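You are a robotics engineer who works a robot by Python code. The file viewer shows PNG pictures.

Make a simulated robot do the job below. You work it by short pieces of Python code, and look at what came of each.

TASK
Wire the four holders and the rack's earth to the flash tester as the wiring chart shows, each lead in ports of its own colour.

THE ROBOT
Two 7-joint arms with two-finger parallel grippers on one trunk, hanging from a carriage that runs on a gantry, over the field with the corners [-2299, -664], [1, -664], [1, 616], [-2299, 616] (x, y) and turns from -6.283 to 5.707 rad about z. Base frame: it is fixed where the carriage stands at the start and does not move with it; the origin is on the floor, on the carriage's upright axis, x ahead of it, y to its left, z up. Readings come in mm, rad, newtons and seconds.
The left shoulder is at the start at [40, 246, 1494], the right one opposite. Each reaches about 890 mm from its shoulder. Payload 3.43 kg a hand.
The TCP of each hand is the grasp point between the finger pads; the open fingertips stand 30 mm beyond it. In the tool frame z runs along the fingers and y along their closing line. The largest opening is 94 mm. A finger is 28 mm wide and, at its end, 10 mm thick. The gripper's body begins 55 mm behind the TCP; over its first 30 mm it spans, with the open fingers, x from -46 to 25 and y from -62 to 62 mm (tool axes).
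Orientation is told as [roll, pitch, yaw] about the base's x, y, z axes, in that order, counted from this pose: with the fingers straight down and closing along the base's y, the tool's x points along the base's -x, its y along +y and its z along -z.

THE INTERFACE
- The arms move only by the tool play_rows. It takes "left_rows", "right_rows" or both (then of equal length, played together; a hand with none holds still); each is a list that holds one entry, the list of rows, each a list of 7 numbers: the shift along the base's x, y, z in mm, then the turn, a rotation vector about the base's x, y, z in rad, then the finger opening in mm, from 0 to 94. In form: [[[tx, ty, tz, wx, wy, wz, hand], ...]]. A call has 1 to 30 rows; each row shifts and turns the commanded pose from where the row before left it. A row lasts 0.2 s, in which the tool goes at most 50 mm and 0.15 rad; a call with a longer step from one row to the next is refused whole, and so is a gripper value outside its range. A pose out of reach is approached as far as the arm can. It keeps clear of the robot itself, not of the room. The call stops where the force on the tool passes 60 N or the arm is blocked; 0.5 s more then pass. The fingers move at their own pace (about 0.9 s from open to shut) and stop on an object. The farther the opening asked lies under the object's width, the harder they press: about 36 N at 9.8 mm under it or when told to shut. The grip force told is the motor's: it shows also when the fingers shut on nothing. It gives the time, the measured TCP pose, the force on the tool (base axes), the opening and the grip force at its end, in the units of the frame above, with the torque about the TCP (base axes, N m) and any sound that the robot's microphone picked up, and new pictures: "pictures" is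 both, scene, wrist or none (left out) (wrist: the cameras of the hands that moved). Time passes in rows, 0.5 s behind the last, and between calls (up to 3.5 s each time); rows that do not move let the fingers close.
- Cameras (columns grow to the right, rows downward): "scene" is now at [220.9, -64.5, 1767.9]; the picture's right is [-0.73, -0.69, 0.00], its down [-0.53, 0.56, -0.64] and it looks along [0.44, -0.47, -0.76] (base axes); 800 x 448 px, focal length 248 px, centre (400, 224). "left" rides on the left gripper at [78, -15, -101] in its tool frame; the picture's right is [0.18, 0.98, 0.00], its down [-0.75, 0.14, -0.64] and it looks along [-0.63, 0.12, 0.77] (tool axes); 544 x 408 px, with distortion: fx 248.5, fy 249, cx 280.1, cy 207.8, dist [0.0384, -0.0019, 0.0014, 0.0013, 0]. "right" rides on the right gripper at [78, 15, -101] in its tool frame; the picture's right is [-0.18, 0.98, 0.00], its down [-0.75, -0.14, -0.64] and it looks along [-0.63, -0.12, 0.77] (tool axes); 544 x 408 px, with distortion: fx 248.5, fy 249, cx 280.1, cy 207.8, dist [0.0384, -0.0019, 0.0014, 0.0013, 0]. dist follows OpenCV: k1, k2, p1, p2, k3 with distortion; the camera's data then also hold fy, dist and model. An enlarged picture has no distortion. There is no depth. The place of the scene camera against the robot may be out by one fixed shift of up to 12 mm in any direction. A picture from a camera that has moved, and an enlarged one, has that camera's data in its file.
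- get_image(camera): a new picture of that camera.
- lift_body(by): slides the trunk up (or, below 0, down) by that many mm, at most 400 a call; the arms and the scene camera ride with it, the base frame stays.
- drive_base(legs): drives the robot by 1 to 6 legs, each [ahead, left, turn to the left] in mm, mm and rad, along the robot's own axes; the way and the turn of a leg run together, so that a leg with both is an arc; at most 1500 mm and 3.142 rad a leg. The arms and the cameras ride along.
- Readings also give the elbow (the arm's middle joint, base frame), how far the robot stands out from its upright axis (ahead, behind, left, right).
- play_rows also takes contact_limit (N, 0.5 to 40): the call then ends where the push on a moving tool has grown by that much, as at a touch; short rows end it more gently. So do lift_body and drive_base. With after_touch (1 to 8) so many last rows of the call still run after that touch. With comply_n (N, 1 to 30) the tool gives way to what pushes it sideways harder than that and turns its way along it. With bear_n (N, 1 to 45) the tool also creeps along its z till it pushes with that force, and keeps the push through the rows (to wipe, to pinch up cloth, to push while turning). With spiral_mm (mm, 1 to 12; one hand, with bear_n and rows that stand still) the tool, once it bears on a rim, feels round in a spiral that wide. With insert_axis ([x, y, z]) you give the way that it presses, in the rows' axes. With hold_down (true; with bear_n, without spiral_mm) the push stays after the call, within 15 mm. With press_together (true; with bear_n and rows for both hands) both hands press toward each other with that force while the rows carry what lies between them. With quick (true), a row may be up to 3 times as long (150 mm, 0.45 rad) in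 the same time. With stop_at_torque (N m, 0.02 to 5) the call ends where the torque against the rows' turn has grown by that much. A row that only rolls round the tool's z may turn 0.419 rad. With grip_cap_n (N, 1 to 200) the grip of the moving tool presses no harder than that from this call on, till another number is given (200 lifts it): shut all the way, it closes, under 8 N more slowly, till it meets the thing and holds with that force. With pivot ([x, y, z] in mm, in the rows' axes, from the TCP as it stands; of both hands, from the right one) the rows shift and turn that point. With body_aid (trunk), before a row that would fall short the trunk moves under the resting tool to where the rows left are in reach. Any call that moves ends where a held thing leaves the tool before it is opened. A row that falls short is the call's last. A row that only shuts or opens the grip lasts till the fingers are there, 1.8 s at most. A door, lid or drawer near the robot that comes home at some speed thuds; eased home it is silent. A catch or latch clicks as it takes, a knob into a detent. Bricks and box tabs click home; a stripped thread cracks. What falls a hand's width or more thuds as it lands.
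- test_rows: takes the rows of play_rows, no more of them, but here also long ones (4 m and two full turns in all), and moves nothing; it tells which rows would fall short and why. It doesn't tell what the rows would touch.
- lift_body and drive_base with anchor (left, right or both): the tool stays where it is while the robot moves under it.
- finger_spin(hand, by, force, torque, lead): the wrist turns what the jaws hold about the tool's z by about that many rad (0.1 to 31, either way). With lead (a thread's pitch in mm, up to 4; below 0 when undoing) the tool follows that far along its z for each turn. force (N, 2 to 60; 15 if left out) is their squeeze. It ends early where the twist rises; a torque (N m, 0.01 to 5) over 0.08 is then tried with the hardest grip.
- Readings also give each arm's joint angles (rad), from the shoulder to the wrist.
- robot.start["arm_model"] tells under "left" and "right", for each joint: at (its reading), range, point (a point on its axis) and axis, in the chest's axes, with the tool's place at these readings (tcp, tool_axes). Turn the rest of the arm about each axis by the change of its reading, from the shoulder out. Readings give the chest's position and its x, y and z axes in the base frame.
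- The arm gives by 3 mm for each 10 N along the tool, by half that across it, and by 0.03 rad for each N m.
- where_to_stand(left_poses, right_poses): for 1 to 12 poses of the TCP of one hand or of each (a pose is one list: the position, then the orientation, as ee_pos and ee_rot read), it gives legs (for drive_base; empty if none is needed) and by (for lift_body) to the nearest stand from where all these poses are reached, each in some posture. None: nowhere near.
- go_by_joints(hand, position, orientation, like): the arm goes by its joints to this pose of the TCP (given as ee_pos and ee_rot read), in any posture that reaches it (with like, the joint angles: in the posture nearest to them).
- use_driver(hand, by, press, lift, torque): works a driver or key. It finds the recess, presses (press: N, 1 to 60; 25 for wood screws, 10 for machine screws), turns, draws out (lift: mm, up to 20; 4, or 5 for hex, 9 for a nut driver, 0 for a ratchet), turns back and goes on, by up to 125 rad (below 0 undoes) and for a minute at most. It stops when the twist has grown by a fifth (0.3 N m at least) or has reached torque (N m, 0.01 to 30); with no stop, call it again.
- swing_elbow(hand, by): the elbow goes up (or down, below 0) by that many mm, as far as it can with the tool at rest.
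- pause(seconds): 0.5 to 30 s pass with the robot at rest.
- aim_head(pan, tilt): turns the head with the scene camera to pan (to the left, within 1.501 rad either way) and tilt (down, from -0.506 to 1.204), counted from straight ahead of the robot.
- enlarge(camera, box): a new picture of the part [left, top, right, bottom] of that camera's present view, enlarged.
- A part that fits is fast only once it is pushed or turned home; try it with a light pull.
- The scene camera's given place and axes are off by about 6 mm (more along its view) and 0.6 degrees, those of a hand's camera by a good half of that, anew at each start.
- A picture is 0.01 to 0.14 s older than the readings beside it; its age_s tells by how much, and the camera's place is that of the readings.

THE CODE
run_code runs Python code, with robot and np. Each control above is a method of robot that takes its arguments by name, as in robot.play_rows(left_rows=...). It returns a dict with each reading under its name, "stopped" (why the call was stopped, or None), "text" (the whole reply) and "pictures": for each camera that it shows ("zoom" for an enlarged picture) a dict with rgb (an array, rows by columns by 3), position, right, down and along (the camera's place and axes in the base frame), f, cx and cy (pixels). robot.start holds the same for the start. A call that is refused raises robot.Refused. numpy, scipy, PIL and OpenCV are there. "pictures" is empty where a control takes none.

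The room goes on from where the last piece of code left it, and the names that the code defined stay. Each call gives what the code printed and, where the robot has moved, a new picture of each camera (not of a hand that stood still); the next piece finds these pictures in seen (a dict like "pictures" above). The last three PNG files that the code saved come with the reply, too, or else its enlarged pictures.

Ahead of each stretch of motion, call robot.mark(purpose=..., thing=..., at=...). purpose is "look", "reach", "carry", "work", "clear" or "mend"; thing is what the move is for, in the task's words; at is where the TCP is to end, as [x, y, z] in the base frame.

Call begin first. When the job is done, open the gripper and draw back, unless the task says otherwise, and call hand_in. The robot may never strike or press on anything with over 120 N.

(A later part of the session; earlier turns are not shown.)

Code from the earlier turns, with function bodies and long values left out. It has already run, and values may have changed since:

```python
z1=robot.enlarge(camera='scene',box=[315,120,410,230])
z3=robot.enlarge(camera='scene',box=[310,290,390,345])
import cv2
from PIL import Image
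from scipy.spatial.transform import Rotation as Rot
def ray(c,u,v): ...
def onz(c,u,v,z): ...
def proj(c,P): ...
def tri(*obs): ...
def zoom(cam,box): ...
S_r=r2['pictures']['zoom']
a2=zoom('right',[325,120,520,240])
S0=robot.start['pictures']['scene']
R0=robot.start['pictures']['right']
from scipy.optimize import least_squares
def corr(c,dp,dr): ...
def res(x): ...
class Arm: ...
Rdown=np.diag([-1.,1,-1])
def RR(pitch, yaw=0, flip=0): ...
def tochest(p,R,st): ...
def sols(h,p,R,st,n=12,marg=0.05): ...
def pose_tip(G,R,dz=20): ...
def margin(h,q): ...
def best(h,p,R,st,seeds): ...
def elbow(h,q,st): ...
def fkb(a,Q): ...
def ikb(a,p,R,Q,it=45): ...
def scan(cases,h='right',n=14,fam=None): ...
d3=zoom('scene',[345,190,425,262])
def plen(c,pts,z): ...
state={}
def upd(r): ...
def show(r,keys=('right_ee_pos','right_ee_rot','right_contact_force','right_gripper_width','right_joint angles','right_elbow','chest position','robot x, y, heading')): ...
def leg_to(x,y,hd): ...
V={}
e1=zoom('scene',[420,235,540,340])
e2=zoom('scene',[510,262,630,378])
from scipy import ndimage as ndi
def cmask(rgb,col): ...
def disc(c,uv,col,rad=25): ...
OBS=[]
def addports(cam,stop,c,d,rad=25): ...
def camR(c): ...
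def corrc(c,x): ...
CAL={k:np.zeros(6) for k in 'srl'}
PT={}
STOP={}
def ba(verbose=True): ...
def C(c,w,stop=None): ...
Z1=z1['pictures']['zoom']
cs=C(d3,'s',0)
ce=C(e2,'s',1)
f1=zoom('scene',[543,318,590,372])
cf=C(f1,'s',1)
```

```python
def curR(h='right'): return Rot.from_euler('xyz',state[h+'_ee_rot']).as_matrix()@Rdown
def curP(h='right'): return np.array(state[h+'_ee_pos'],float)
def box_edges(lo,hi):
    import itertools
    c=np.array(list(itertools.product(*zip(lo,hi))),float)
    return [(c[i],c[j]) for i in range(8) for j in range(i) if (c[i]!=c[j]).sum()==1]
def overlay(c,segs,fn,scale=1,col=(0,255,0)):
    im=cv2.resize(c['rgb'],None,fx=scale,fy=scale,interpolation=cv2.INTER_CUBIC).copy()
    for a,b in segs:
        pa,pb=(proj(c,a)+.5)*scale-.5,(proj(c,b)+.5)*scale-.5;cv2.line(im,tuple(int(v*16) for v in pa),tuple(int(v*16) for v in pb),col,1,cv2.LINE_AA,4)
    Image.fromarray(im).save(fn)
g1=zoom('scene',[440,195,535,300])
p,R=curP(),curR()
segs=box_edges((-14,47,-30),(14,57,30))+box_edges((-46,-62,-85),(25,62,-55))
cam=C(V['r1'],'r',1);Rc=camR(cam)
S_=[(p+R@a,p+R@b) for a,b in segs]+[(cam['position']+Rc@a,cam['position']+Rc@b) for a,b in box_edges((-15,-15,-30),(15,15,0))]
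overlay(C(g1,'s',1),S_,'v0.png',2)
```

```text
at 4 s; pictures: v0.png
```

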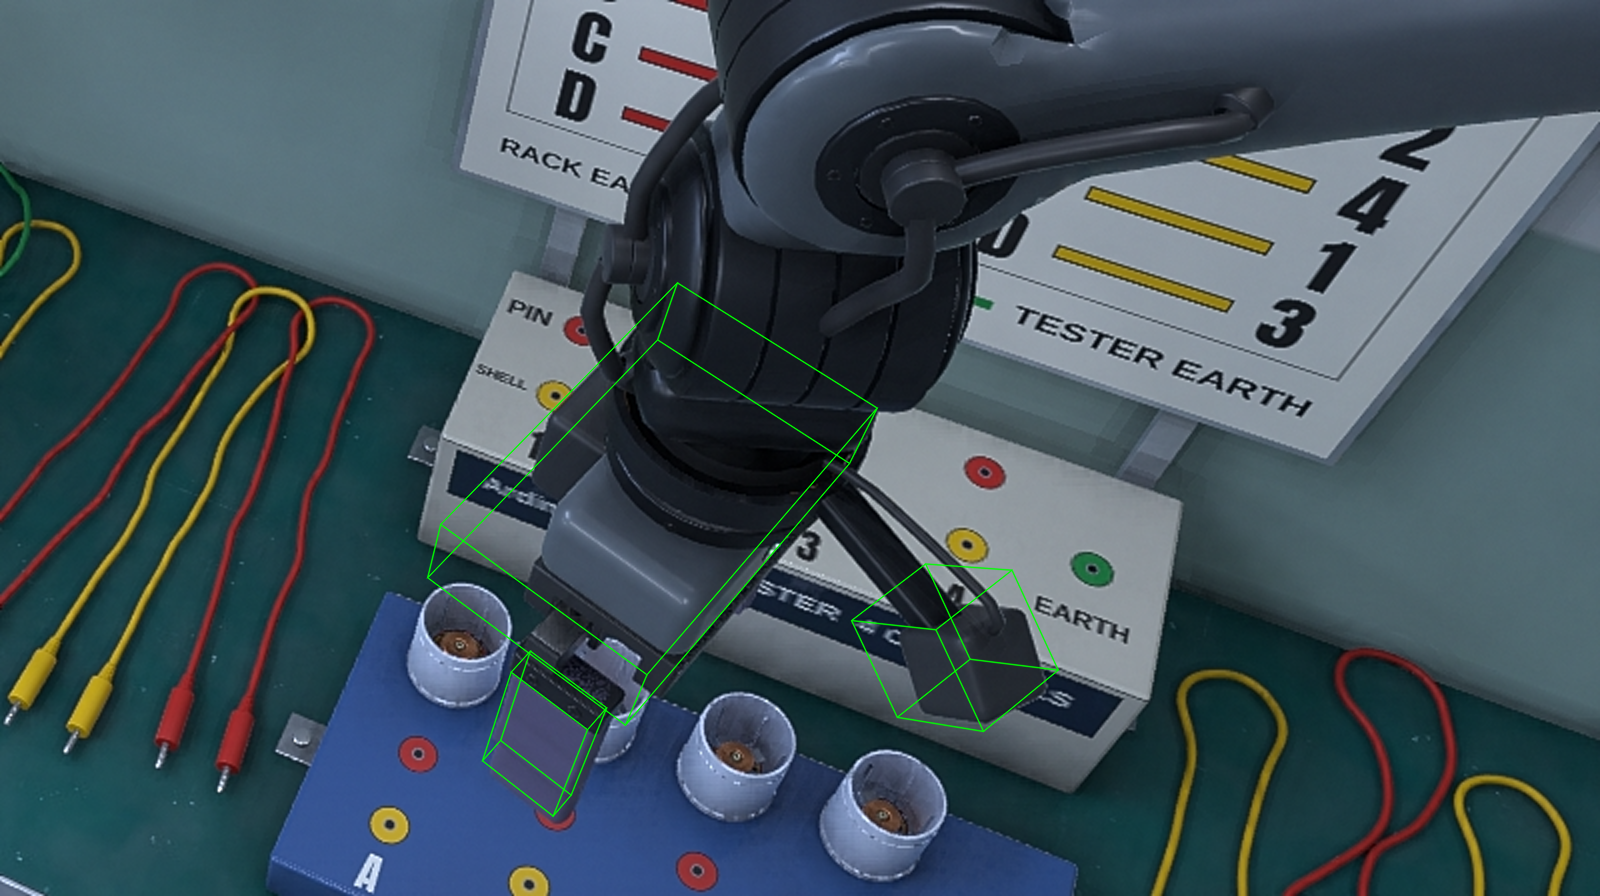

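```python
def ER(e): return Rot.from_euler('xyz',e).as_matrix()@Rdown
def cur(w=None): return np.r_[curP(),state['right_ee_rot'],state['right_gripper_width'] if w is None else w]
def W(p,pitch,yaw,w,roll=0): return np.r_[p,np.radians([roll,pitch,yaw]),w]
def mkpath(wps,v=42,om=0.125,smooth=True):
    wps=np.array(wps,float)
    vv=np.broadcast_to(v,len(wps)-1)
    cost=np.array([max(np.linalg.norm(b[:3]-a[:3])/s,np.linalg.norm(Rot.from_matrix(ER(b[3:6])@ER(a[3:6]).T).as_rotvec())/om,1e-3) for a,b,s in zip(wps[:-1],wps[1:],vv)])
    T=np.r_[0,np.cumsum(cost)];n=int(np.ceil(T[-1]));t=np.linspace(0,T[-1],n+1)
    X=np.array([np.interp(t,T,wps[:,k]) for k in range(7)]).T
    if smooth and n>1:
        Xp=np.vstack([X[:1],X[:1],X,X[-1:],X[-1:]]);X=.25*Xp[:-2]+.5*Xp[1:-1]+.25*Xp[2:]
    return X
def torows(X):
    return [[*map(float,b[:3]-a[:3]),*map(float,Rot.from_matrix(ER(b[3:6])@ER(a[3:6]).T).as_rotvec()),float(np.clip(b[6],0,94))] for a,b in zip(X[:-1],X[1:])]
ZB=792.5
def boxes():
    B={'bench':((488,-1110,760),(900,15,ZB)),'rack':((535,-720,ZB),(696,-377,830)),'tester':((753,-720,ZB),(873,-377,895)),'chart':((879,-768,895),(900,-328,1275)),
       'wall':((900,-1300,0),(1000,1000,2500)),'wallR':((-500,-1300,0),(1000,-1120,2500)),'shelf':((495,70,0),(900,1000,1510))}
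    for i in range(4): B['holder%d'%i]=((645,-444-69*i,830),(691,-398-69*i,878))
    for k in DONE: B['plug_'+k]=(tuple(PT[k]+[-7.5,-7.5,0]),tuple(PT[k]+[7.5,7.5,41]))
    return B
DONE=[]
def gridbox(lo,hi,st=7):
    g=np.stack(np.meshgrid(*[np.linspace(a,b,max(2,int(np.ceil((b-a)/st))+1)) for a,b in zip(lo,hi)]),-1).reshape(-1,3)
    return g[((np.abs(g-lo)<1e-6)|(np.abs(g-hi)<1e-6)).any(1)]
def sphere(c,r,n=80):
    i=np.arange(n)+.5;ph=np.arccos(1-2*i/n);th=np.pi*(1+5**.5)*i;return np.array(c)+r*np.c_[np.cos(th)*np.sin(ph),np.sin(th)*np.sin(ph),np.cos(ph)]
BODY={'body':np.vstack([gridbox((-25,-60,-115),(25,60,-55)),gridbox((-46,-35,-115),(-25,35,-55))]),'cam':sphere((86,16,-111),22),'wrist':np.vstack([sphere((0,0,-135),48),sphere((0,0,-190),68)])}
def clear(X,sub=3):
    B=boxes();out={};X=np.array(X)
    if len(X)>1: X=np.array([np.interp(np.arange(0,len(X)-1+1e-6,1/sub),np.arange(len(X)),X[:,k]) for k in range(7)]).T
    for x in X:
        R=ER(x[3:6]);w=max(x[6],14)/2;f=np.vstack([gridbox((-14,w,10),(14,w+10,30)),gridbox((-14,w,-55),(14,w+18,10))]);parts=dict(BODY,fing=np.vstack([f,f*[1,-1,1]]))
        for pn,pts in parts.items():
            P=pts@R.T+x[:3]
            for bn,(lo,hi) in B.items():
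                d=np.maximum(np.array(lo)-P,P-np.array(hi));d=np.where((d<0).all(1),d.max(1),np.linalg.norm(np.maximum(d,0),axis=1)).min()
                if d<out.get((pn,bn),20): out[(pn,bn)]=round(float(d),1)
    return out
def test(X):
    r=robot.test_rows(right_rows=[torows(X)[:30]]);print('test:',r['text']);print('rows',len(X)-1,'clear',clear(X))
def play(X,**kw):
    rows=torows(X) if isinstance(X,np.ndarray) else X
    for i in range(0,len(rows),30):
        r=upd(robot.play_rows(right_rows=[rows[i:i+30]],**kw))
        if r['stopped']: break
    show(r)
    if isinstance(X,np.ndarray): print('  off',(curP()-X[-1,:3]).round(1),(np.array(state['right_ee_rot'])-X[-1,3:6]).round(3))
    extra=[l for l in r['text'].split('\n') if ':' not in l or l.split(':')[0] not in r and not l.startswith(('at ',))]
    if extra: print('  text:',extra)
    return r
def grasp_pose(tip,yaw,th,s=None,gap=1.0,w=22):
    # tip: pin tip xy; yaw: direction (deg) from the tip toward the tail
    if s is None: s=28*np.cos(np.radians(th))+4.2
    u=np.array([np.cos(np.radians(yaw)),np.sin(np.radians(yaw)),0]);K1=np.r_[tip[:2],ZB+gap]+u*(13.7+s)
    R=RR(th,yaw);return W(K1-R@np.array([-14,0,30.]),th,yaw,w)
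def back(x,d,up=0,w=None):
    y=x.copy();y[:3]-=ER(x[3:6])[:,2]*d;y[2]+=up
    if w is not None:y[6]=w
    return y
robot.mark(purpose='reach',thing='red lead, first plug',at=[650,-850,825])
r=upd(robot.lift_body(by=-175));show(r)
G=grasp_pose((599.3,-853.9),5.6,45);print(G)
X=mkpath([cur(),W((640,-760,985),20,25,50),back(G,25,45)]);test(X)
test(mkpath([cur(),W((640,-760,985),20,25,50),back(G,25,45),G]))
```

```text
stopped: None {'ee_pos': [510.0, -487.3, 997.2], 'ee_rot': [0.0, 0.0, 1.257], 'contact_force': [-0.1, 0.0, -1.5], 'gripper_width': 93.8, 'joint angles': [-0.469, 1.768, 0.152, 2.189, -1.204, -0.04, 2.243], 'elbow': [582.9, -744.5, 1369.1], 'chest position': [0.4, -661.6, 1318.0], 'robot x, y, heading': [2.6, -662.0, 1.251]}
[ 648.08 -849.12  824.61    0.      0.79    0.1    22.  ]
test: right hand would fall short: row 13, 14 (row 13: joint 1 at its end (1 is at the shoulder); short by 4.0 mm and 0.017 rad; another posture of the arm reaches the last pose; with body_aid the robot looks for a place from which the rows are in reach)
rows 14 clear {}
test: every row is in reach
rows 16 clear {('fing', 'bench'): 1.0}
at 7 s; pictures: scene, right, left
```

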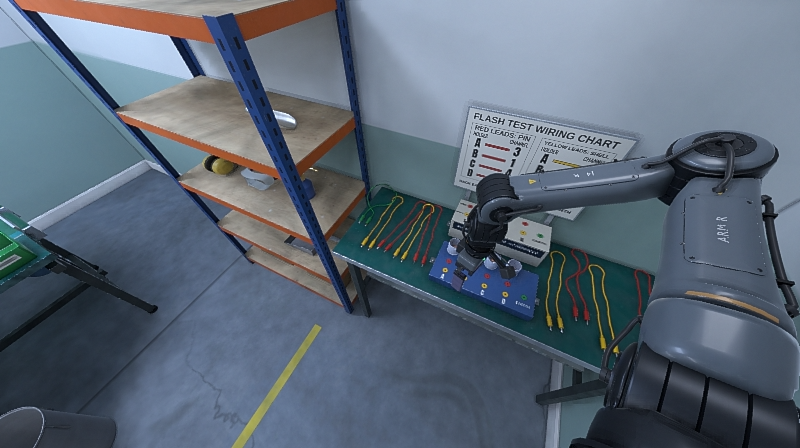

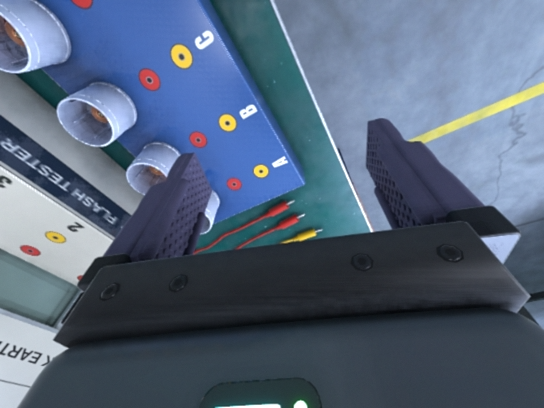

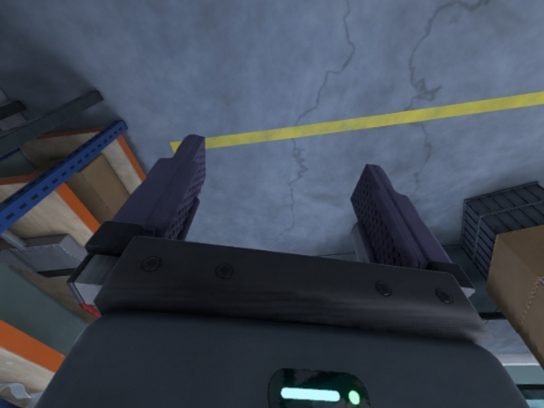

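```python
def autoports(cam,stop,c,keys=None,tol=6,rad=45):
    cc=C(c,cam);H,Wd=c['rgb'].shape[:2];got=[]
    for k in keys or [n for n in PT if n[0] in 'ryg' and n not in DONE]:
        q=(PT[k]-cc['position'])@cc['along']
        if q<50: continue
        uv=proj(cc,PT[k]);rp=10*cc['f']/q*1.5
        if not(rp<uv[0]<Wd-rp and rp<uv[1]<H-rp): continue
        m=ndi.binary_fill_holes(ndi.binary_closing(cmask(c['rgb'],k[0]),iterations=1));lab,n=ndi.label(m);l=lab[int(round(uv[1])),int(round(uv[0]))]
        if l==0: continue
        ys,xs=np.nonzero(lab==l);p=np.array([xs.mean(),ys.mean()])
        ring=np.array([proj(cc,PT[k]+8.5*np.array([np.cos(a),np.sin(a),0])) for a in np.linspace(0,2*np.pi,24,endpoint=False)])
        A=cv2.contourArea(ring.astype(np.float32));ratio=len(xs)/A
        got.append((k,(p-uv).round(1).tolist(),round(ratio,2)))
        if 0.8<ratio<1.35: OBS.append((k,cam,stop,c,p-(ring.mean(0)-uv),0.6))
    print(got)
h1=zoom('right',[0,0,310,260]);autoports('r',2,h1)
h2=zoom('scene',[425,195,560,325]);autoports('s',2,h2)
ba()
def tlong(wps,verbose=True):
    r=robot.test_rows(right_rows=[torows(np.array(wps))]);print('test:',r['text'])
for th in (45,42):
    G=grasp_pose((599.3,-853.9),5.6,th)
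    tlong([cur(),W((620,-760,960),20,25,50),back(G,0,40),G,back(G,0,60),W((680,-760,1000),0,0,0),W((830,-629,980),th-90,0,0),W((830,-629,935),th-90,0,0)])
```

```text
[('r2', [-3.8, 4.1], 1.14), ('rA', [-0.5, 2.7], 1.14), ('rB', [-1.2, 2.7], 1.18), ('rC', [-2.5, 1.9], 1.22), ('y2', [-3.8, 4.1], 1.25), ('yA', [-0.2, 2.7], 1.17), ('yB', [-0.6, 2.4], 1.2), ('yC', [-1.7, 1.4], 1.22)]
[('gR', [2.0, -0.4], 1.03), ('gT', [2.1, -1.0], 1.22), ('r1', [1.5, -1.2], 1.24), ('r4', [2.2, -1.1], 1.22), ('rA', [1.3, -0.8], 1.1), ('rC', [1.6, -0.7], 1.13), ('rD', [1.9, -0.6], 1.13), ('y1', [0.6, -1.6], 1.07), ('y4', [2.0, -1.0], 1.31), ('yA', [1.3, -0.6], 1.18), ('yC', [1.6, -0.6], 1.15), ('yD', [1.8, -0.6], 1.17)]
cost 25.475307634222084 312 156
{'s': array([ -1.67,  -3.86, -11.59,  -8.98,  -9.24,   3.55]), 'r': array([ 0.13,  3.95,  4.89, -7.06, -2.4 ,  3.6 ]), 'l': array([-3.37, -1.49, -1.18,  4.59, -3.56, -0.12])} sd [2.26 2.79 3.62 2.28 3.06 3.3  1.29 2.05 2.18 2.51 2.84 3.19]
{('l', 0): array([-0.18, -0.08, -0.06,  0.41, -0.32, -0.01]), ('r', 0): array([-0.03,  0.19,  0.12, -0.54,  0.11,  0.05]), ('r', 1): array([ 0.09,  0.43, -0.43, -0.66, -0.88,  0.14]), ('s', 0): array([ 0.14,  0.06, -0.1 , -0.35,  0.74,  0.27]), ('s', 1): array([-0.06, -0.06, -0.12, -0.04, -0.44, -0.13]), ('r', 2): array([-0.06, -0.4 ,  0.57,  0.57,  0.55,  0.13]), ('s', 2): array([-0.09, -0.02,  0.15,  0.08, -0.62, -0.01])}
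worst [(('corner', 'l', 0), np.float64(2.9)), (('corner', 's', 0), np.float64(2.2)), (('t1', 's', 1), np.float64(1.4)), (('t1', 'r', 1), np.float64(1.3))]
corner [489.6  10.5 794.3] ; gR [ 589.4 -680.8  835. ] ; gT [ 809.4 -681.4  899.9] ; r1 [ 844.4 -420.9  899.9] ; r2 [ 844.2 -489.   899.9] ; r3 [ 843.9 -557.1  899.9] ; r4 [ 843.6 -625.2  899.9] [2.2 2.2 2.9]; rA [ 615.4 -420.1  835. ] ; rB [ 615.1 -488.4  835. ] ; rC [ 614.9 -556.7  835. ] [1.4 1.5 3. ]; rD [ 614.7 -624.9  835. ] ; t1 [ 570.7 -336.6  805.3] ; t2 [ 569.3 -304.3  805.3] ; t3 [ 550.1 -123.   805.3] ; t4 [549.9 -91.  805.3] ; t5 [650.4 -51.  805.1] ; t6 [648.7 -18.9 805.4] ; t7 [  576.9 -1026.2   805.2] ; tR3a [ 598.4 -848.2  805.2] [2.6 2.8 3.2]; tR3b [ 600.6 -879.7  805.2] ; tY3a [ 533.7 -779.4  805.2] ; tY3b [ 541.5 -810.9  805.2] ; tY4a [ 531.6 -924.   805.2] ; tY4b [ 534.7 -956.3  805.3] ; y1 [ 798.  -420.2  899.9] ; y2 [ 797.9 -488.9  899.9] ; y3 [ 797.7 -557.   899.9] ; y4 [ 797.5 -625.1  899.9] ; yA [ 575.3 -419.9  835. ] ; yB [ 575.1 -488.2  835. ] ; yC [ 574.8 -556.5  835. ] ; yD [ 574.5 -624.7  835. ] ; test: every row is in reach
test: every row is in reach
at 7 s; pictures: scene, 037_zoom.png, 038_zoom.png
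```

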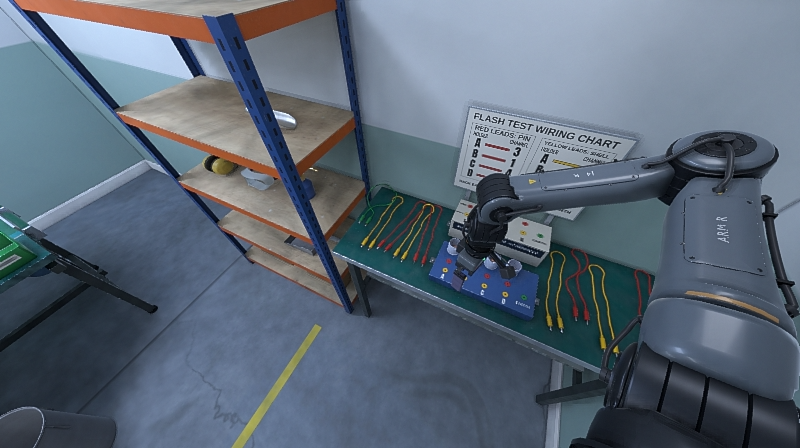

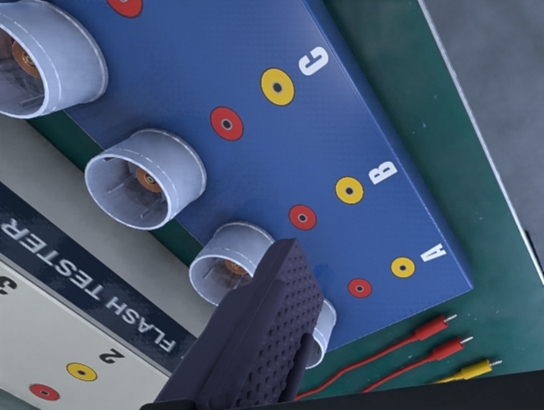

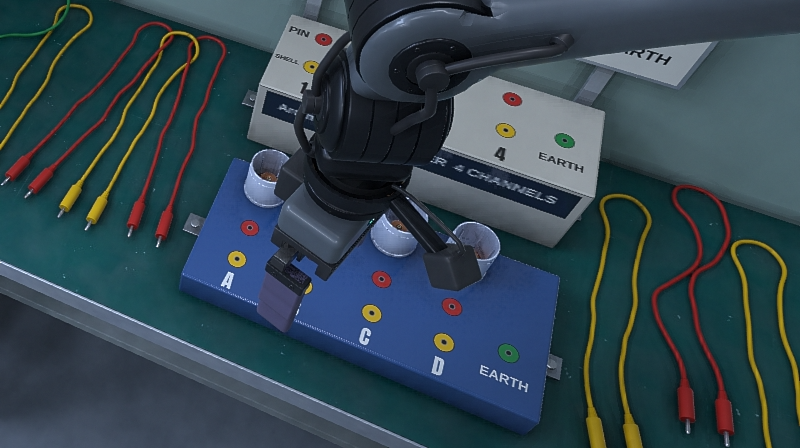

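```python
ZB=798.
def boxes():
    a=PT['yA'];t=PT['r1'];yl=a[1]+44;yr=PT['yD'][1]-92
    B={'bench':((488,-1110,760),(900,15,ZB)),'rack':((a[0]-41,yr,ZB),(a[0]+120,yl,a[2])),'tester':((t[0]-96,yr,ZB),(t[0]+24,yl,t[2])),'chart':((t[0]+30,-768,t[2]),(900,-328,1280)),
       'wall':((895,-1300,0),(1000,1000,2500)),'wallR':((-500,-1300,0),(1000,-1112,2500)),'shelf':((495,68,0),(900,1000,1510))}
    for k in 'ABCD': c=PT['r'+k];B['holder'+k]=((c[0]+28,c[1]-23,c[2]),(c[0]+74,c[1]+23,c[2]+48))
    for k in DONE: B['plug_'+k]=(tuple(PT[k]+[-7.5,-7.5,0]),tuple(PT[k]+[7.5,7.5,41]))
    return B
G=grasp_pose(PT['tR3a'],5.6,45)
X=mkpath([cur(),W((620,-760,960),20,25,40),back(G,0,40)]);test(X)
r=play(X)
k1=zoom('right',[170,40,370,260])
```

```text
test: every row is in reach
rows 14 clear {}
stopped: None {'ee_pos': [647.6, -844.9, 870.9], 'ee_rot': [0.004, 0.788, 0.103], 'contact_force': [0.0, 0.4, -0.2], 'gripper_width': 22.0, 'joint angles': [0.667, 1.267, -2.211, 0.593, -1.328, 1.367, 1.686], 'elbow': [567.2, -738.5, 1212.0], 'chest position': [0.2, -660.4, 1319.2], 'robot x, y, heading': [2.6, -662.0, 1.251]}
  off [ 0.4 -1.5  0.8] [0.   0.   0.01]
at 11 s; pictures: scene, right, 044_zoom.png
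```

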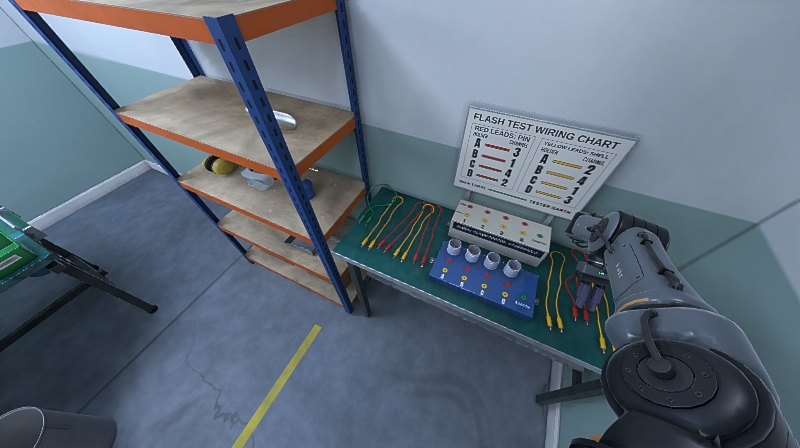

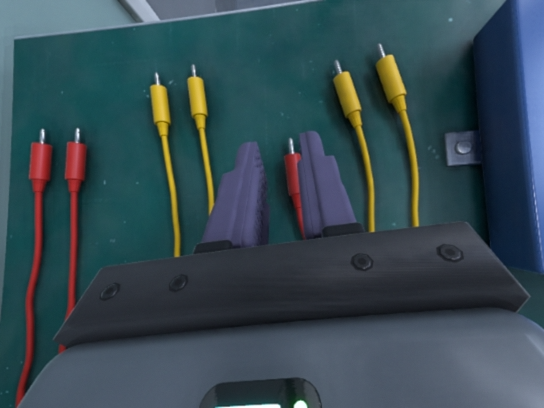

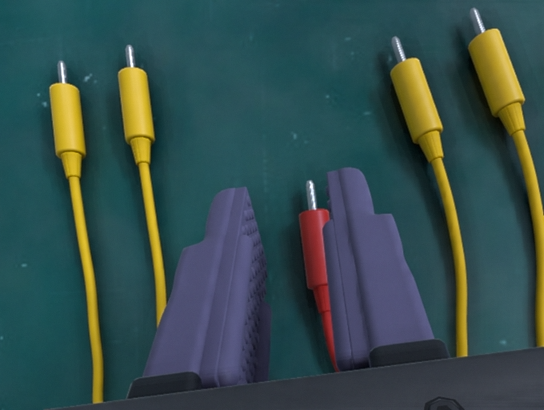

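```python
w3=seen['right']
k2=zoom('scene',[425,195,560,325]);autoports('s',3,k2)
k3=zoom('scene',[535,270,625,360])
for k,uv in dict(tY3a=(474,9),tY3b=(395,37),tR3a=(310,181),tY4a=(129,46),tY4b=(61,61)).items(): OBS.append((k,'r',3,k1,np.array(uv,float),1.0))
OBS.append(('t7','r',3,w3,np.array((78,127.5)),0.7))
ba()
p,R=curP(),curR();cc=C(k1,'r',3)
segs=[(p+R@a,p+R@b) for a,b in box_edges((-14,11,0),(14,21,30))+box_edges((-14,-21,0),(14,-11,30))]
def plug_segs(tip,u,side=None):
    u=np.array(u,float);u/=np.linalg.norm(u);n=np.cross(u,[0,0,1.]) if side is None else np.array(side);n/=np.linalg.norm(n);m=np.cross(u,n);S=[(tip,tip+u*13.7)]
    for s_ in(13.7,43.5):
        ring=[tip+u*s_+7.3*(np.cos(a)*n+np.sin(a)*m) for a in np.linspace(0,2*np.pi,17)];S+=list(zip(ring[:-1],ring[1:]))
    return S+[(tip+u*13.7+sg*7.3*n,tip+u*43.5+sg*7.3*n) for sg in(1,-1)]
def U(yaw): return np.array([np.cos(np.radians(yaw)),np.sin(np.radians(yaw)),0])
for k,yw in dict(tY3a=0,tY3b=0,tR3a=5.6,tY4a=6.4,tY4b=6.2).items(): segs+=plug_segs(PT[k],U(yw))
overlay(cc,segs,'v0.png',2.5);Image.fromarray(k2['rgb']).save('v1.png');Image.fromarray(k3['rgb']).save('v2.png')
```

```text
[('gR', [0.7, 0.3], 1.01), ('gT', [0.8, 0.3], 1.21), ('r1', [0.6, -0.0], 1.2), ('r2', [0.6, 0.1], 1.21), ('r3', [0.8, 0.2], 1.2), ('r4', [1.0, 0.2], 1.22), ('rA', [0.7, 0.2], 1.09), ('rB', [0.6, 0.2], 1.11), ('rC', [0.6, 0.2], 1.11), ('rD', [0.6, 0.3], 1.1), ('y1', [1.1, 0.0], 1.24), ('y2', [0.8, 0.1], 1.23), ('y3', [0.8, 0.2], 1.24), ('y4', [0.8, 0.2], 1.25), ('yA', [0.7, 0.2], 1.11), ('yB', [0.7, 0.2], 1.13), ('yC', [0.6, 0.2], 1.14), ('yD', [0.7, 0.3], 1.15)]
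cost 27.71713803060745 372 168
{'s': array([ -0.14,  -3.23,  -8.47,  -9.21, -11.95,   0.66]), 'r': array([-0.62,  3.81,  6.77, -7.34,  0.23,  0.83]), 'l': array([-3.42, -2.04, -1.31,  5.39, -3.67,  0.37])} sd [1.83 2.4  2.77 2.08 2.42 2.4  1.06 1.59 1.73 2.46 2.27 2.29]
{('l', 0): array([-0.19, -0.11, -0.07,  0.48, -0.33,  0.03]), ('r', 0): array([ 0.2 ,  0.17,  0.23, -0.48,  0.49,  0.08]), ('r', 1): array([ 0.1 ,  0.38, -0.34, -0.63, -0.78,  0.18]), ('s', 0): array([ 0.12,  0.07, -0.12, -0.57,  0.63,  0.32]), ('s', 1): array([ 0.03,  0.01, -0.01, -0.08, -0.33, -0.06]), ('r', 2): array([-0.01, -0.24,  0.47,  0.35,  0.51,  0.05]), ('s', 2): array([-0.06, -0.04,  0.1 ,  0.2 , -0.37,  0.05]), ('r', 3): array([-0.32, -0.1 ,  0.01,  0.09, -0.2 , -0.23]), ('s', 3): array([-0.08, -0.06, -0.02,  0.12, -0.36, -0.28])}
worst [(('corner', 'l', 0), np.float64(2.9)), (('corner', 's', 0), np.float64(2.2)), (('t1', 's', 1), np.float64(1.4)), (('t1', 'r', 1), np.float64(1.3))]
corner [488.6  10.2 794. ] ; gR [ 590.7 -679.1  834.5] ; gT [ 810.1 -678.9  899.2] ; r1 [ 844.1 -419.1  899.2] ; r2 [ 844.1 -487.   899.2] ; r3 [ 844.  -554.9  899.2] ; r4 [ 844.1 -622.8  899.2] [1.6 1.4 1.9]; rA [ 615.7 -419.1  834.5] ; rB [ 615.6 -487.3  834.5] ; rC [ 615.7 -555.3  834.5] [1.1 0.9 1.8]; rD [ 615.7 -623.3  834.5] ; t1 [ 570.7 -336.1  805.1] ; t2 [ 569.2 -303.8  805.1] ; t3 [ 549.3 -123.   805.1] ; t4 [548.9 -91.1 805.2] ; t5 [649.  -50.9 805. ] ; t6 [647.4 -18.8 805.2] ; t7 [  578.9 -1022.8   805.3] ; tR3a [ 600.4 -845.3  805. ] [1.6 1.1 1.8]; tR3b [ 602.6 -877.4  805. ] ; tY3a [ 535.5 -777.6  805. ] ; tY3b [ 543.4 -808.8  805. ] ; tY4a [ 534.1 -922.   804.9] ; tY4b [ 537.3 -954.   804.9] ; y1 [ 797.8 -418.7  899.2] ; y2 [ 798.  -487.1  899.2] ; y3 [ 798.  -555.   899.2] ; y4 [ 798.  -622.9  899.2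] ; yA [ 575.7 -419.2  834.5] ; yB [ 575.7 -487.2  834.5] ; yC [ 575.7 -555.3  834.5] ; yD [ 575.6 -623.3  834.5] ;
at 11 s; pictures: v0.png, v1.png, v2.png
```

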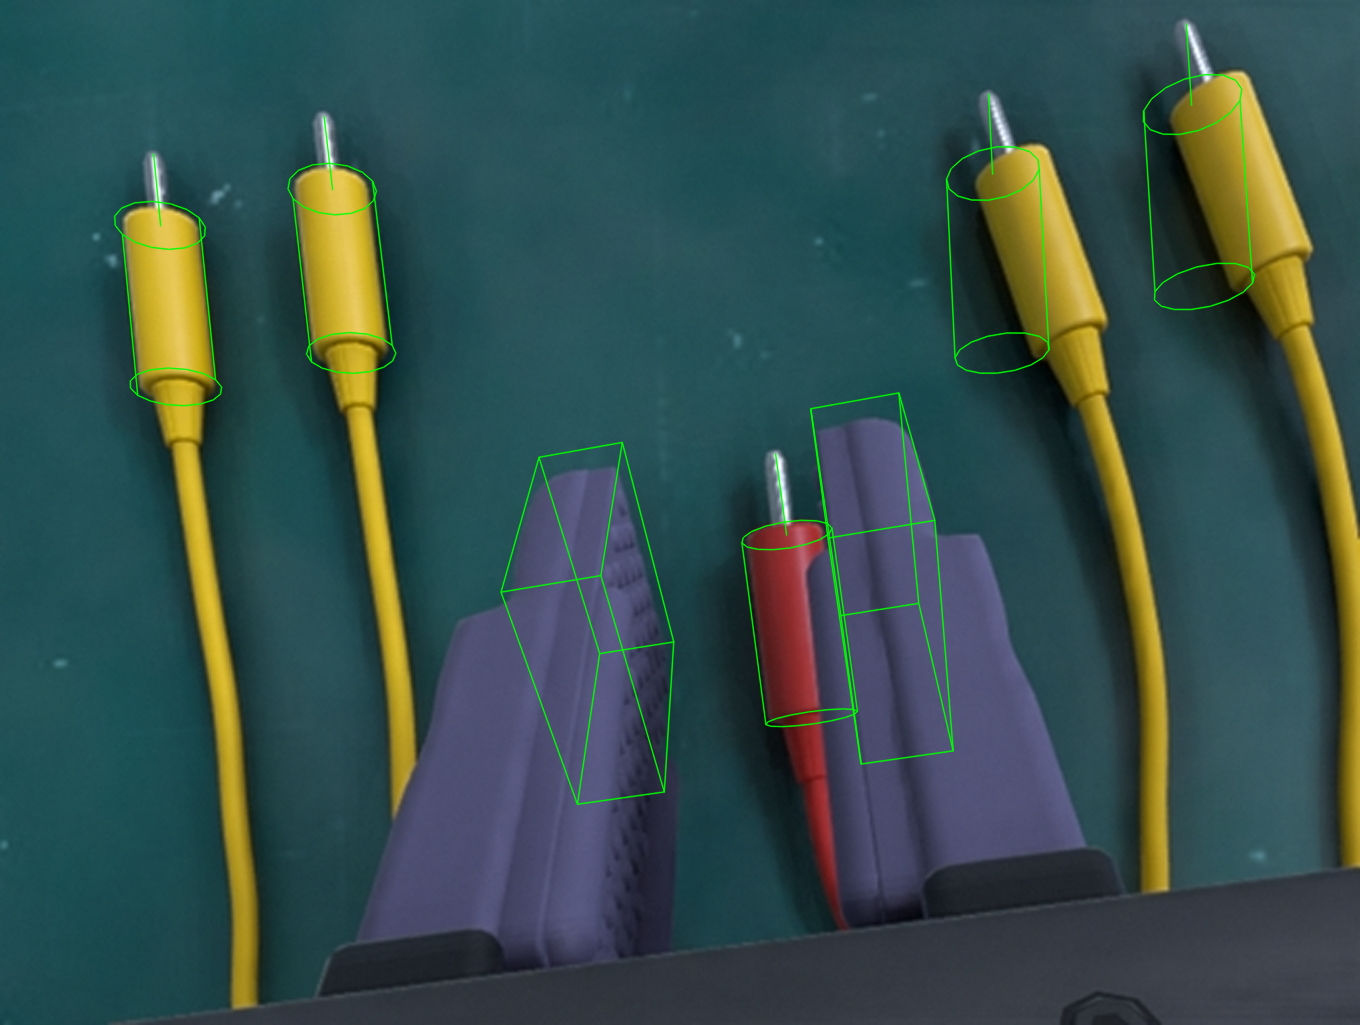

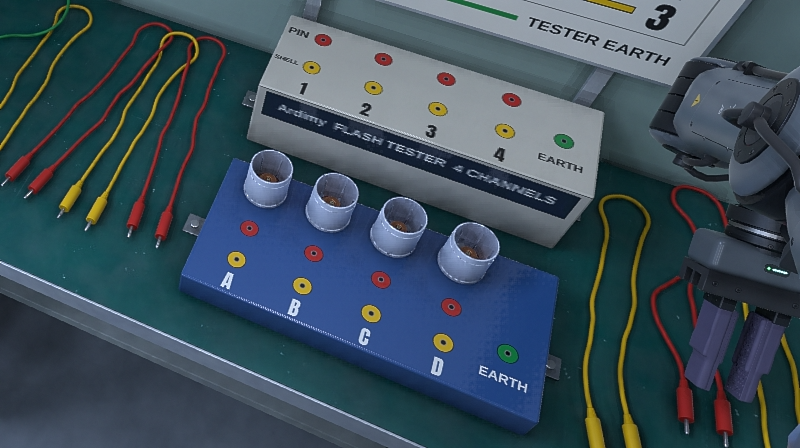

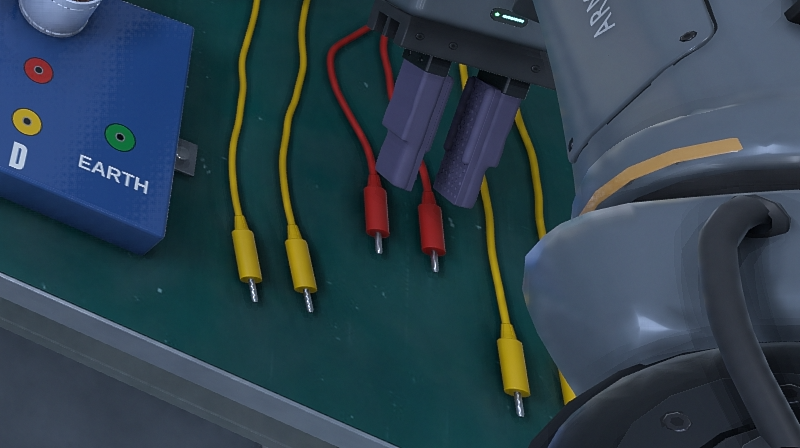

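```python
def toolcam(c,p,R):
    d=dict(c);d['position']=R.T@(c['position']-p)
    for k in('right','down','along'): d[k]=R.T@c[k]
    return d
p0=np.array(robot.start['right_ee_pos']);R0_=ER(robot.start['right_ee_rot'])
def ony(c,u,v,y):
    o,d=ray(c,u,v);return o+d*(y-o[1])/d[1]
ta=toolcam(C(a2,'r'),p0,R0_);print(ta['position'])
for uv in [(123,35),(118,168),(150,106),(143,230),(152,135),(290,335)]: print(uv,ony(ta,*uv,46.9).round(1))
tb=toolcam(C(R0,'r'),p0,R0_)
Image.fromarray(R0['rgb'][110:270,80:240]).resize((960,960),Image.BICUBIC).save('v0.png')
Image.fromarray(a2['rgb'][10:370,90:400]).resize((930,1080),Image.BICUBIC).save('v1.png')
tk=toolcam(C(k1,'r'),curP(),curR());ts=toolcam(C(k3,'s',3),curP(),curR())
print('left finger inner top corner',tri((tk,613/2.5,468/2.5),(ts,437,199)),' right',tri((tk,820/2.5,430/2.5),(ts,411,190)))
k4=zoom('scene',[570,280,608,320]);Image.fromarray(k4['rgb']).save('v2.png')
```

```text
[ 69.78  12.35 -98.51]
(123, 35) [13.8 46.9 26.6]
(118, 168) [-13.5  46.9  26.5]
(150, 106) [ 8.7 46.9  9.5]
(143, 230) [-15.9  46.9   8.7]
(152, 135) [ 4.5 46.9  7.5]
(290, 335) [  7.5  46.9 -42.2]
left finger inner top corner (array([ 8.13, -9.07, 31.51]), [4.117616337757951, 4.117616337757923])  right (array([11.38, 11.9 , 29.39]), [0.29079797350187037, 0.29079797350184927])
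at 11 s; pictures: v0.png, v1.png, v2.png
```

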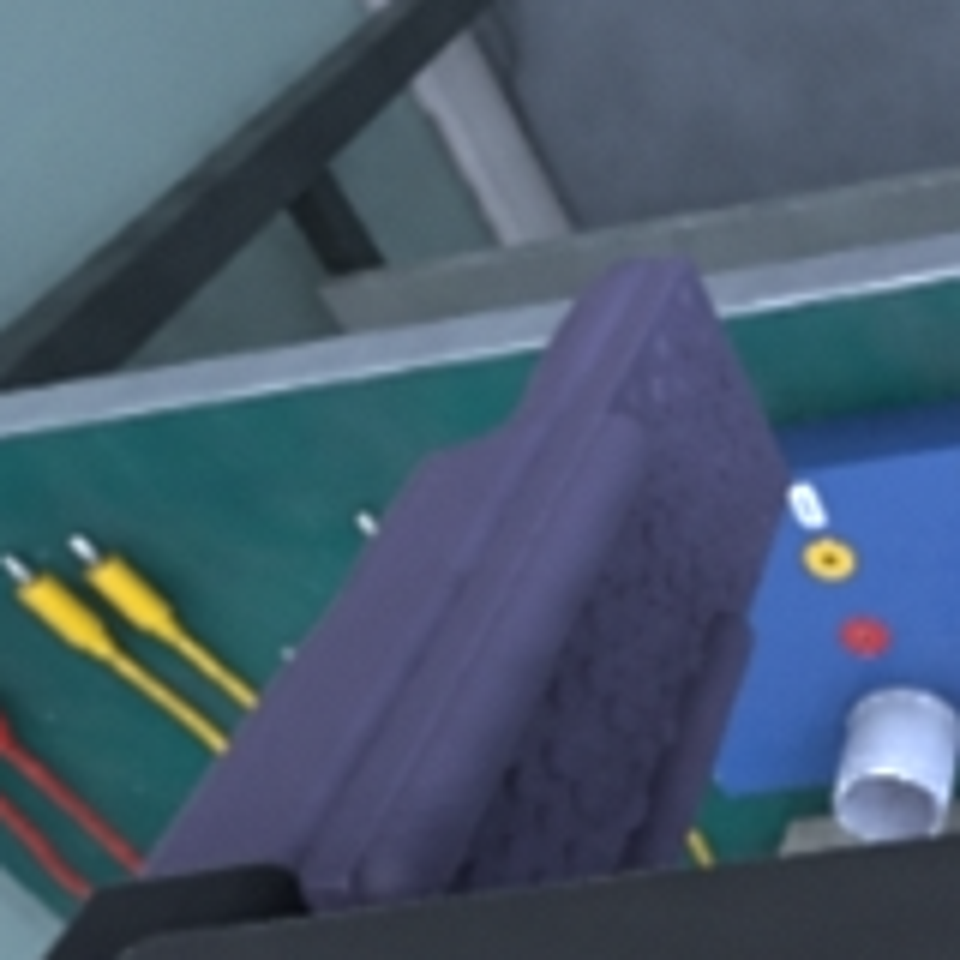

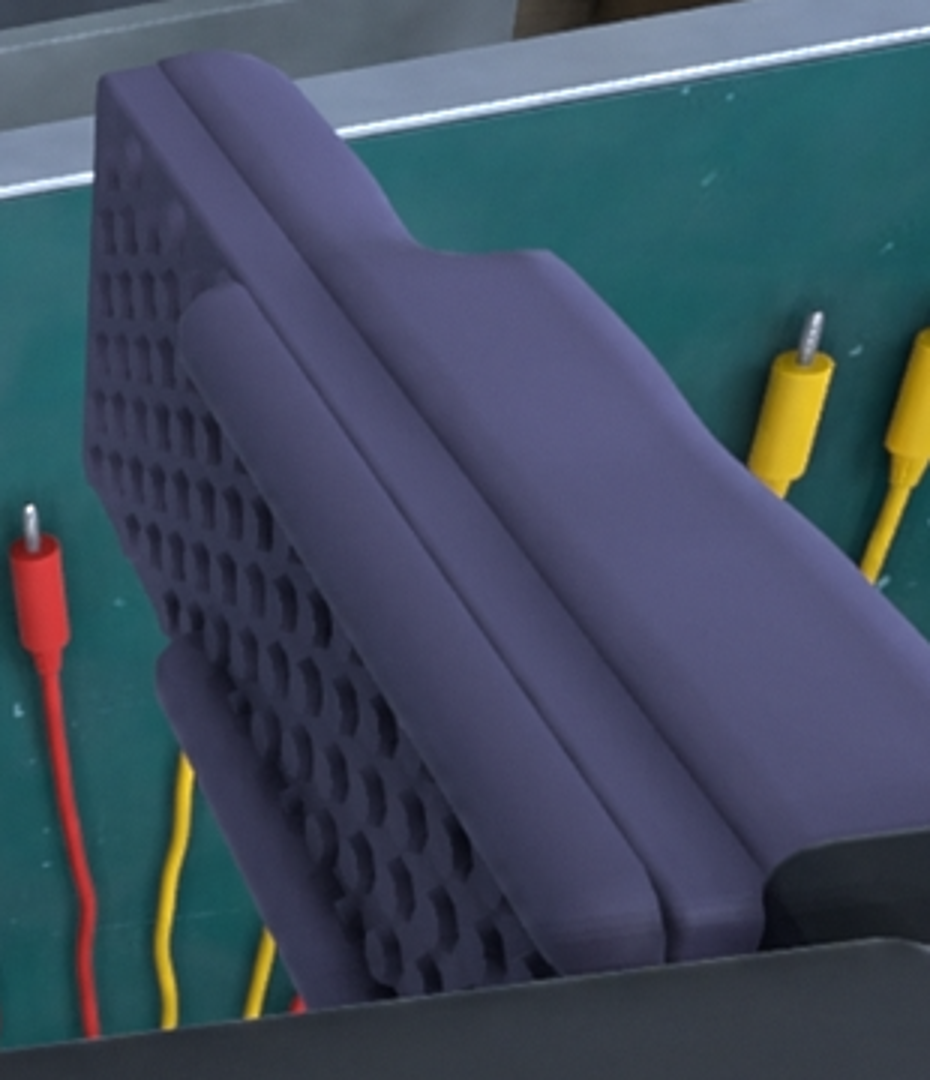

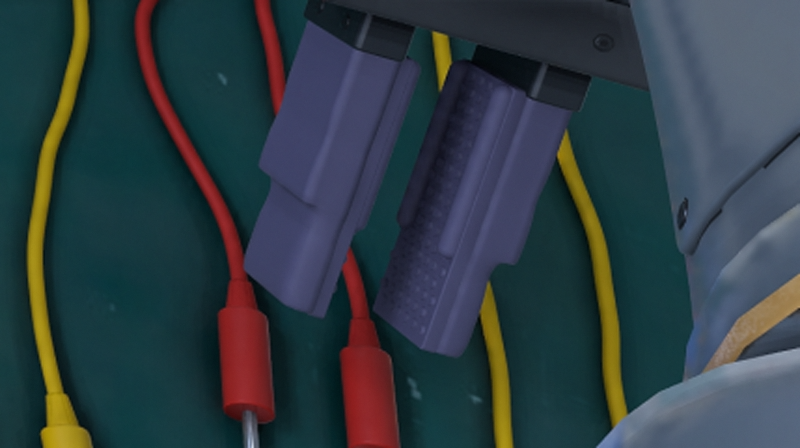

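```python
TIPZ=28.
def grasp_pose(tip,yaw,th,s=None,gap=1.0,w=22):
    if s is None: s=28*np.cos(np.radians(th))+3.7
    K1=np.r_[tip[:2],ZB+gap]+U(yaw)*(13.7+s)
    return W(K1-RR(th,yaw)@np.array([-14,0,TIPZ]),th,yaw,w)
G=grasp_pose(PT['tR3a'],5.6,45);print(G)
X=mkpath([cur(22),back(G,0,5)],v=18)
r=play(X)
d=G[:3]-curP()
rows=[[d[0]/2,d[1]/2,-1,0,0,0,22]]*2+[[0,0,-1,0,0,0,22]]*9
r=play(rows,contact_limit=3)
print(r['text'])
k1=zoom('right',[190,60,370,260]);k4=zoom('scene',[565,290,608,335])
```

```text
[ 647.25 -840.71  828.7     0.      0.79    0.1    22.  ]
stopped: None {'ee_pos': [648.3, -838.0, 832.1], 'ee_rot': [-0.005, 0.781, 0.088], 'contact_force': [0.2, 0.5, 0.0], 'gripper_width': 22.0, 'joint angles': [0.546, 1.183, -2.145, 0.508, -1.152, 1.41, 1.859], 'elbow': [556.0, -731.5, 1180.9], 'chest position': [0.5, -662.1, 1318.7], 'robot x, y, heading': [2.6, -662.0, 1.251]}
  off [ 1.1  2.7 -1.6] [-0.01 -0.   -0.01]
stopped: stopped in row 3 (right hand): the force on the tool changed by as much as was asked; the commanded pose now lies on the row's line, as far along as the tool got {'ee_pos': [646.7, -841.9, 831.2], 'ee_rot': [-0.005, 0.779, 0.088], 'contact_force': [-0.1, 0.2, -0.7], 'gripper_width': 22.0, 'joint angles': [0.529, 1.187, -2.124, 0.51, -1.154, 1.403, 1.854], 'elbow': [553.6, -733.9, 1178.5], 'chest position': [0.6, -662.2, 1318.6], 'robot x, y, heading': [2.6, -662.0, 1.251]}
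clock: 13.9
left_ee_pos: [-196.4, -148.1, 942.7]
left_ee_rot: [0.001, 0.001, 1.258]
left_contact_force: [-0.1, -0.1, 0.2]
left_wrist_torque: [-0.03, 0.0, -0.02]
left_gripper_width: 94.0
left_gripper_force: 0.0
left_joint angles: [1.229, 1.077, -1.473, 1.84, -1.414, -0.208, 2.309]
left_elbow: [-434.7, -288.3, 1257.7]
right_ee_pos: [646.7, -841.9, 831.2]
right_ee_rot: [-0.005, 0.779, 0.088]
right_contact_force: [-0.1, 0.2, -0.7]
right_wrist_torque: [0.0, -0.02, -0.02]
right_gripper_width: 22.0
right_gripper_force: 0.1
right_joint angles: [0.529, 1.187, -2.124, 0.51, -1.154, 1.403, 1.854]
right_elbow: [553.6, -733.9, 1178.5]
right joints allow a turn about the tool's z of: [1.222, -5.411]
trunk travel left (down, up): [-472.0, 309.0]
robot x, y, heading: [2.6, -662.0, 1.251]
stands out: [500.0, 94.0, 603.0, 860.0]
chest position: [0.6, -662.2, 1318.6]
chest axes: [[0.308, 0.9514, 0.0], [-0.9514, 0.308, 0.0], [0.0, 0.0, 1.0]]
head pan, tilt: [-0.813, 0.871]
stopped in row 3 (right hand): the force on the tool changed by as much as was asked; the commanded pose now lies on the row's line, as far along as the tool got
at 14 s; pictures: scene, right, 051_zoom.png, 052_zoom.png
```

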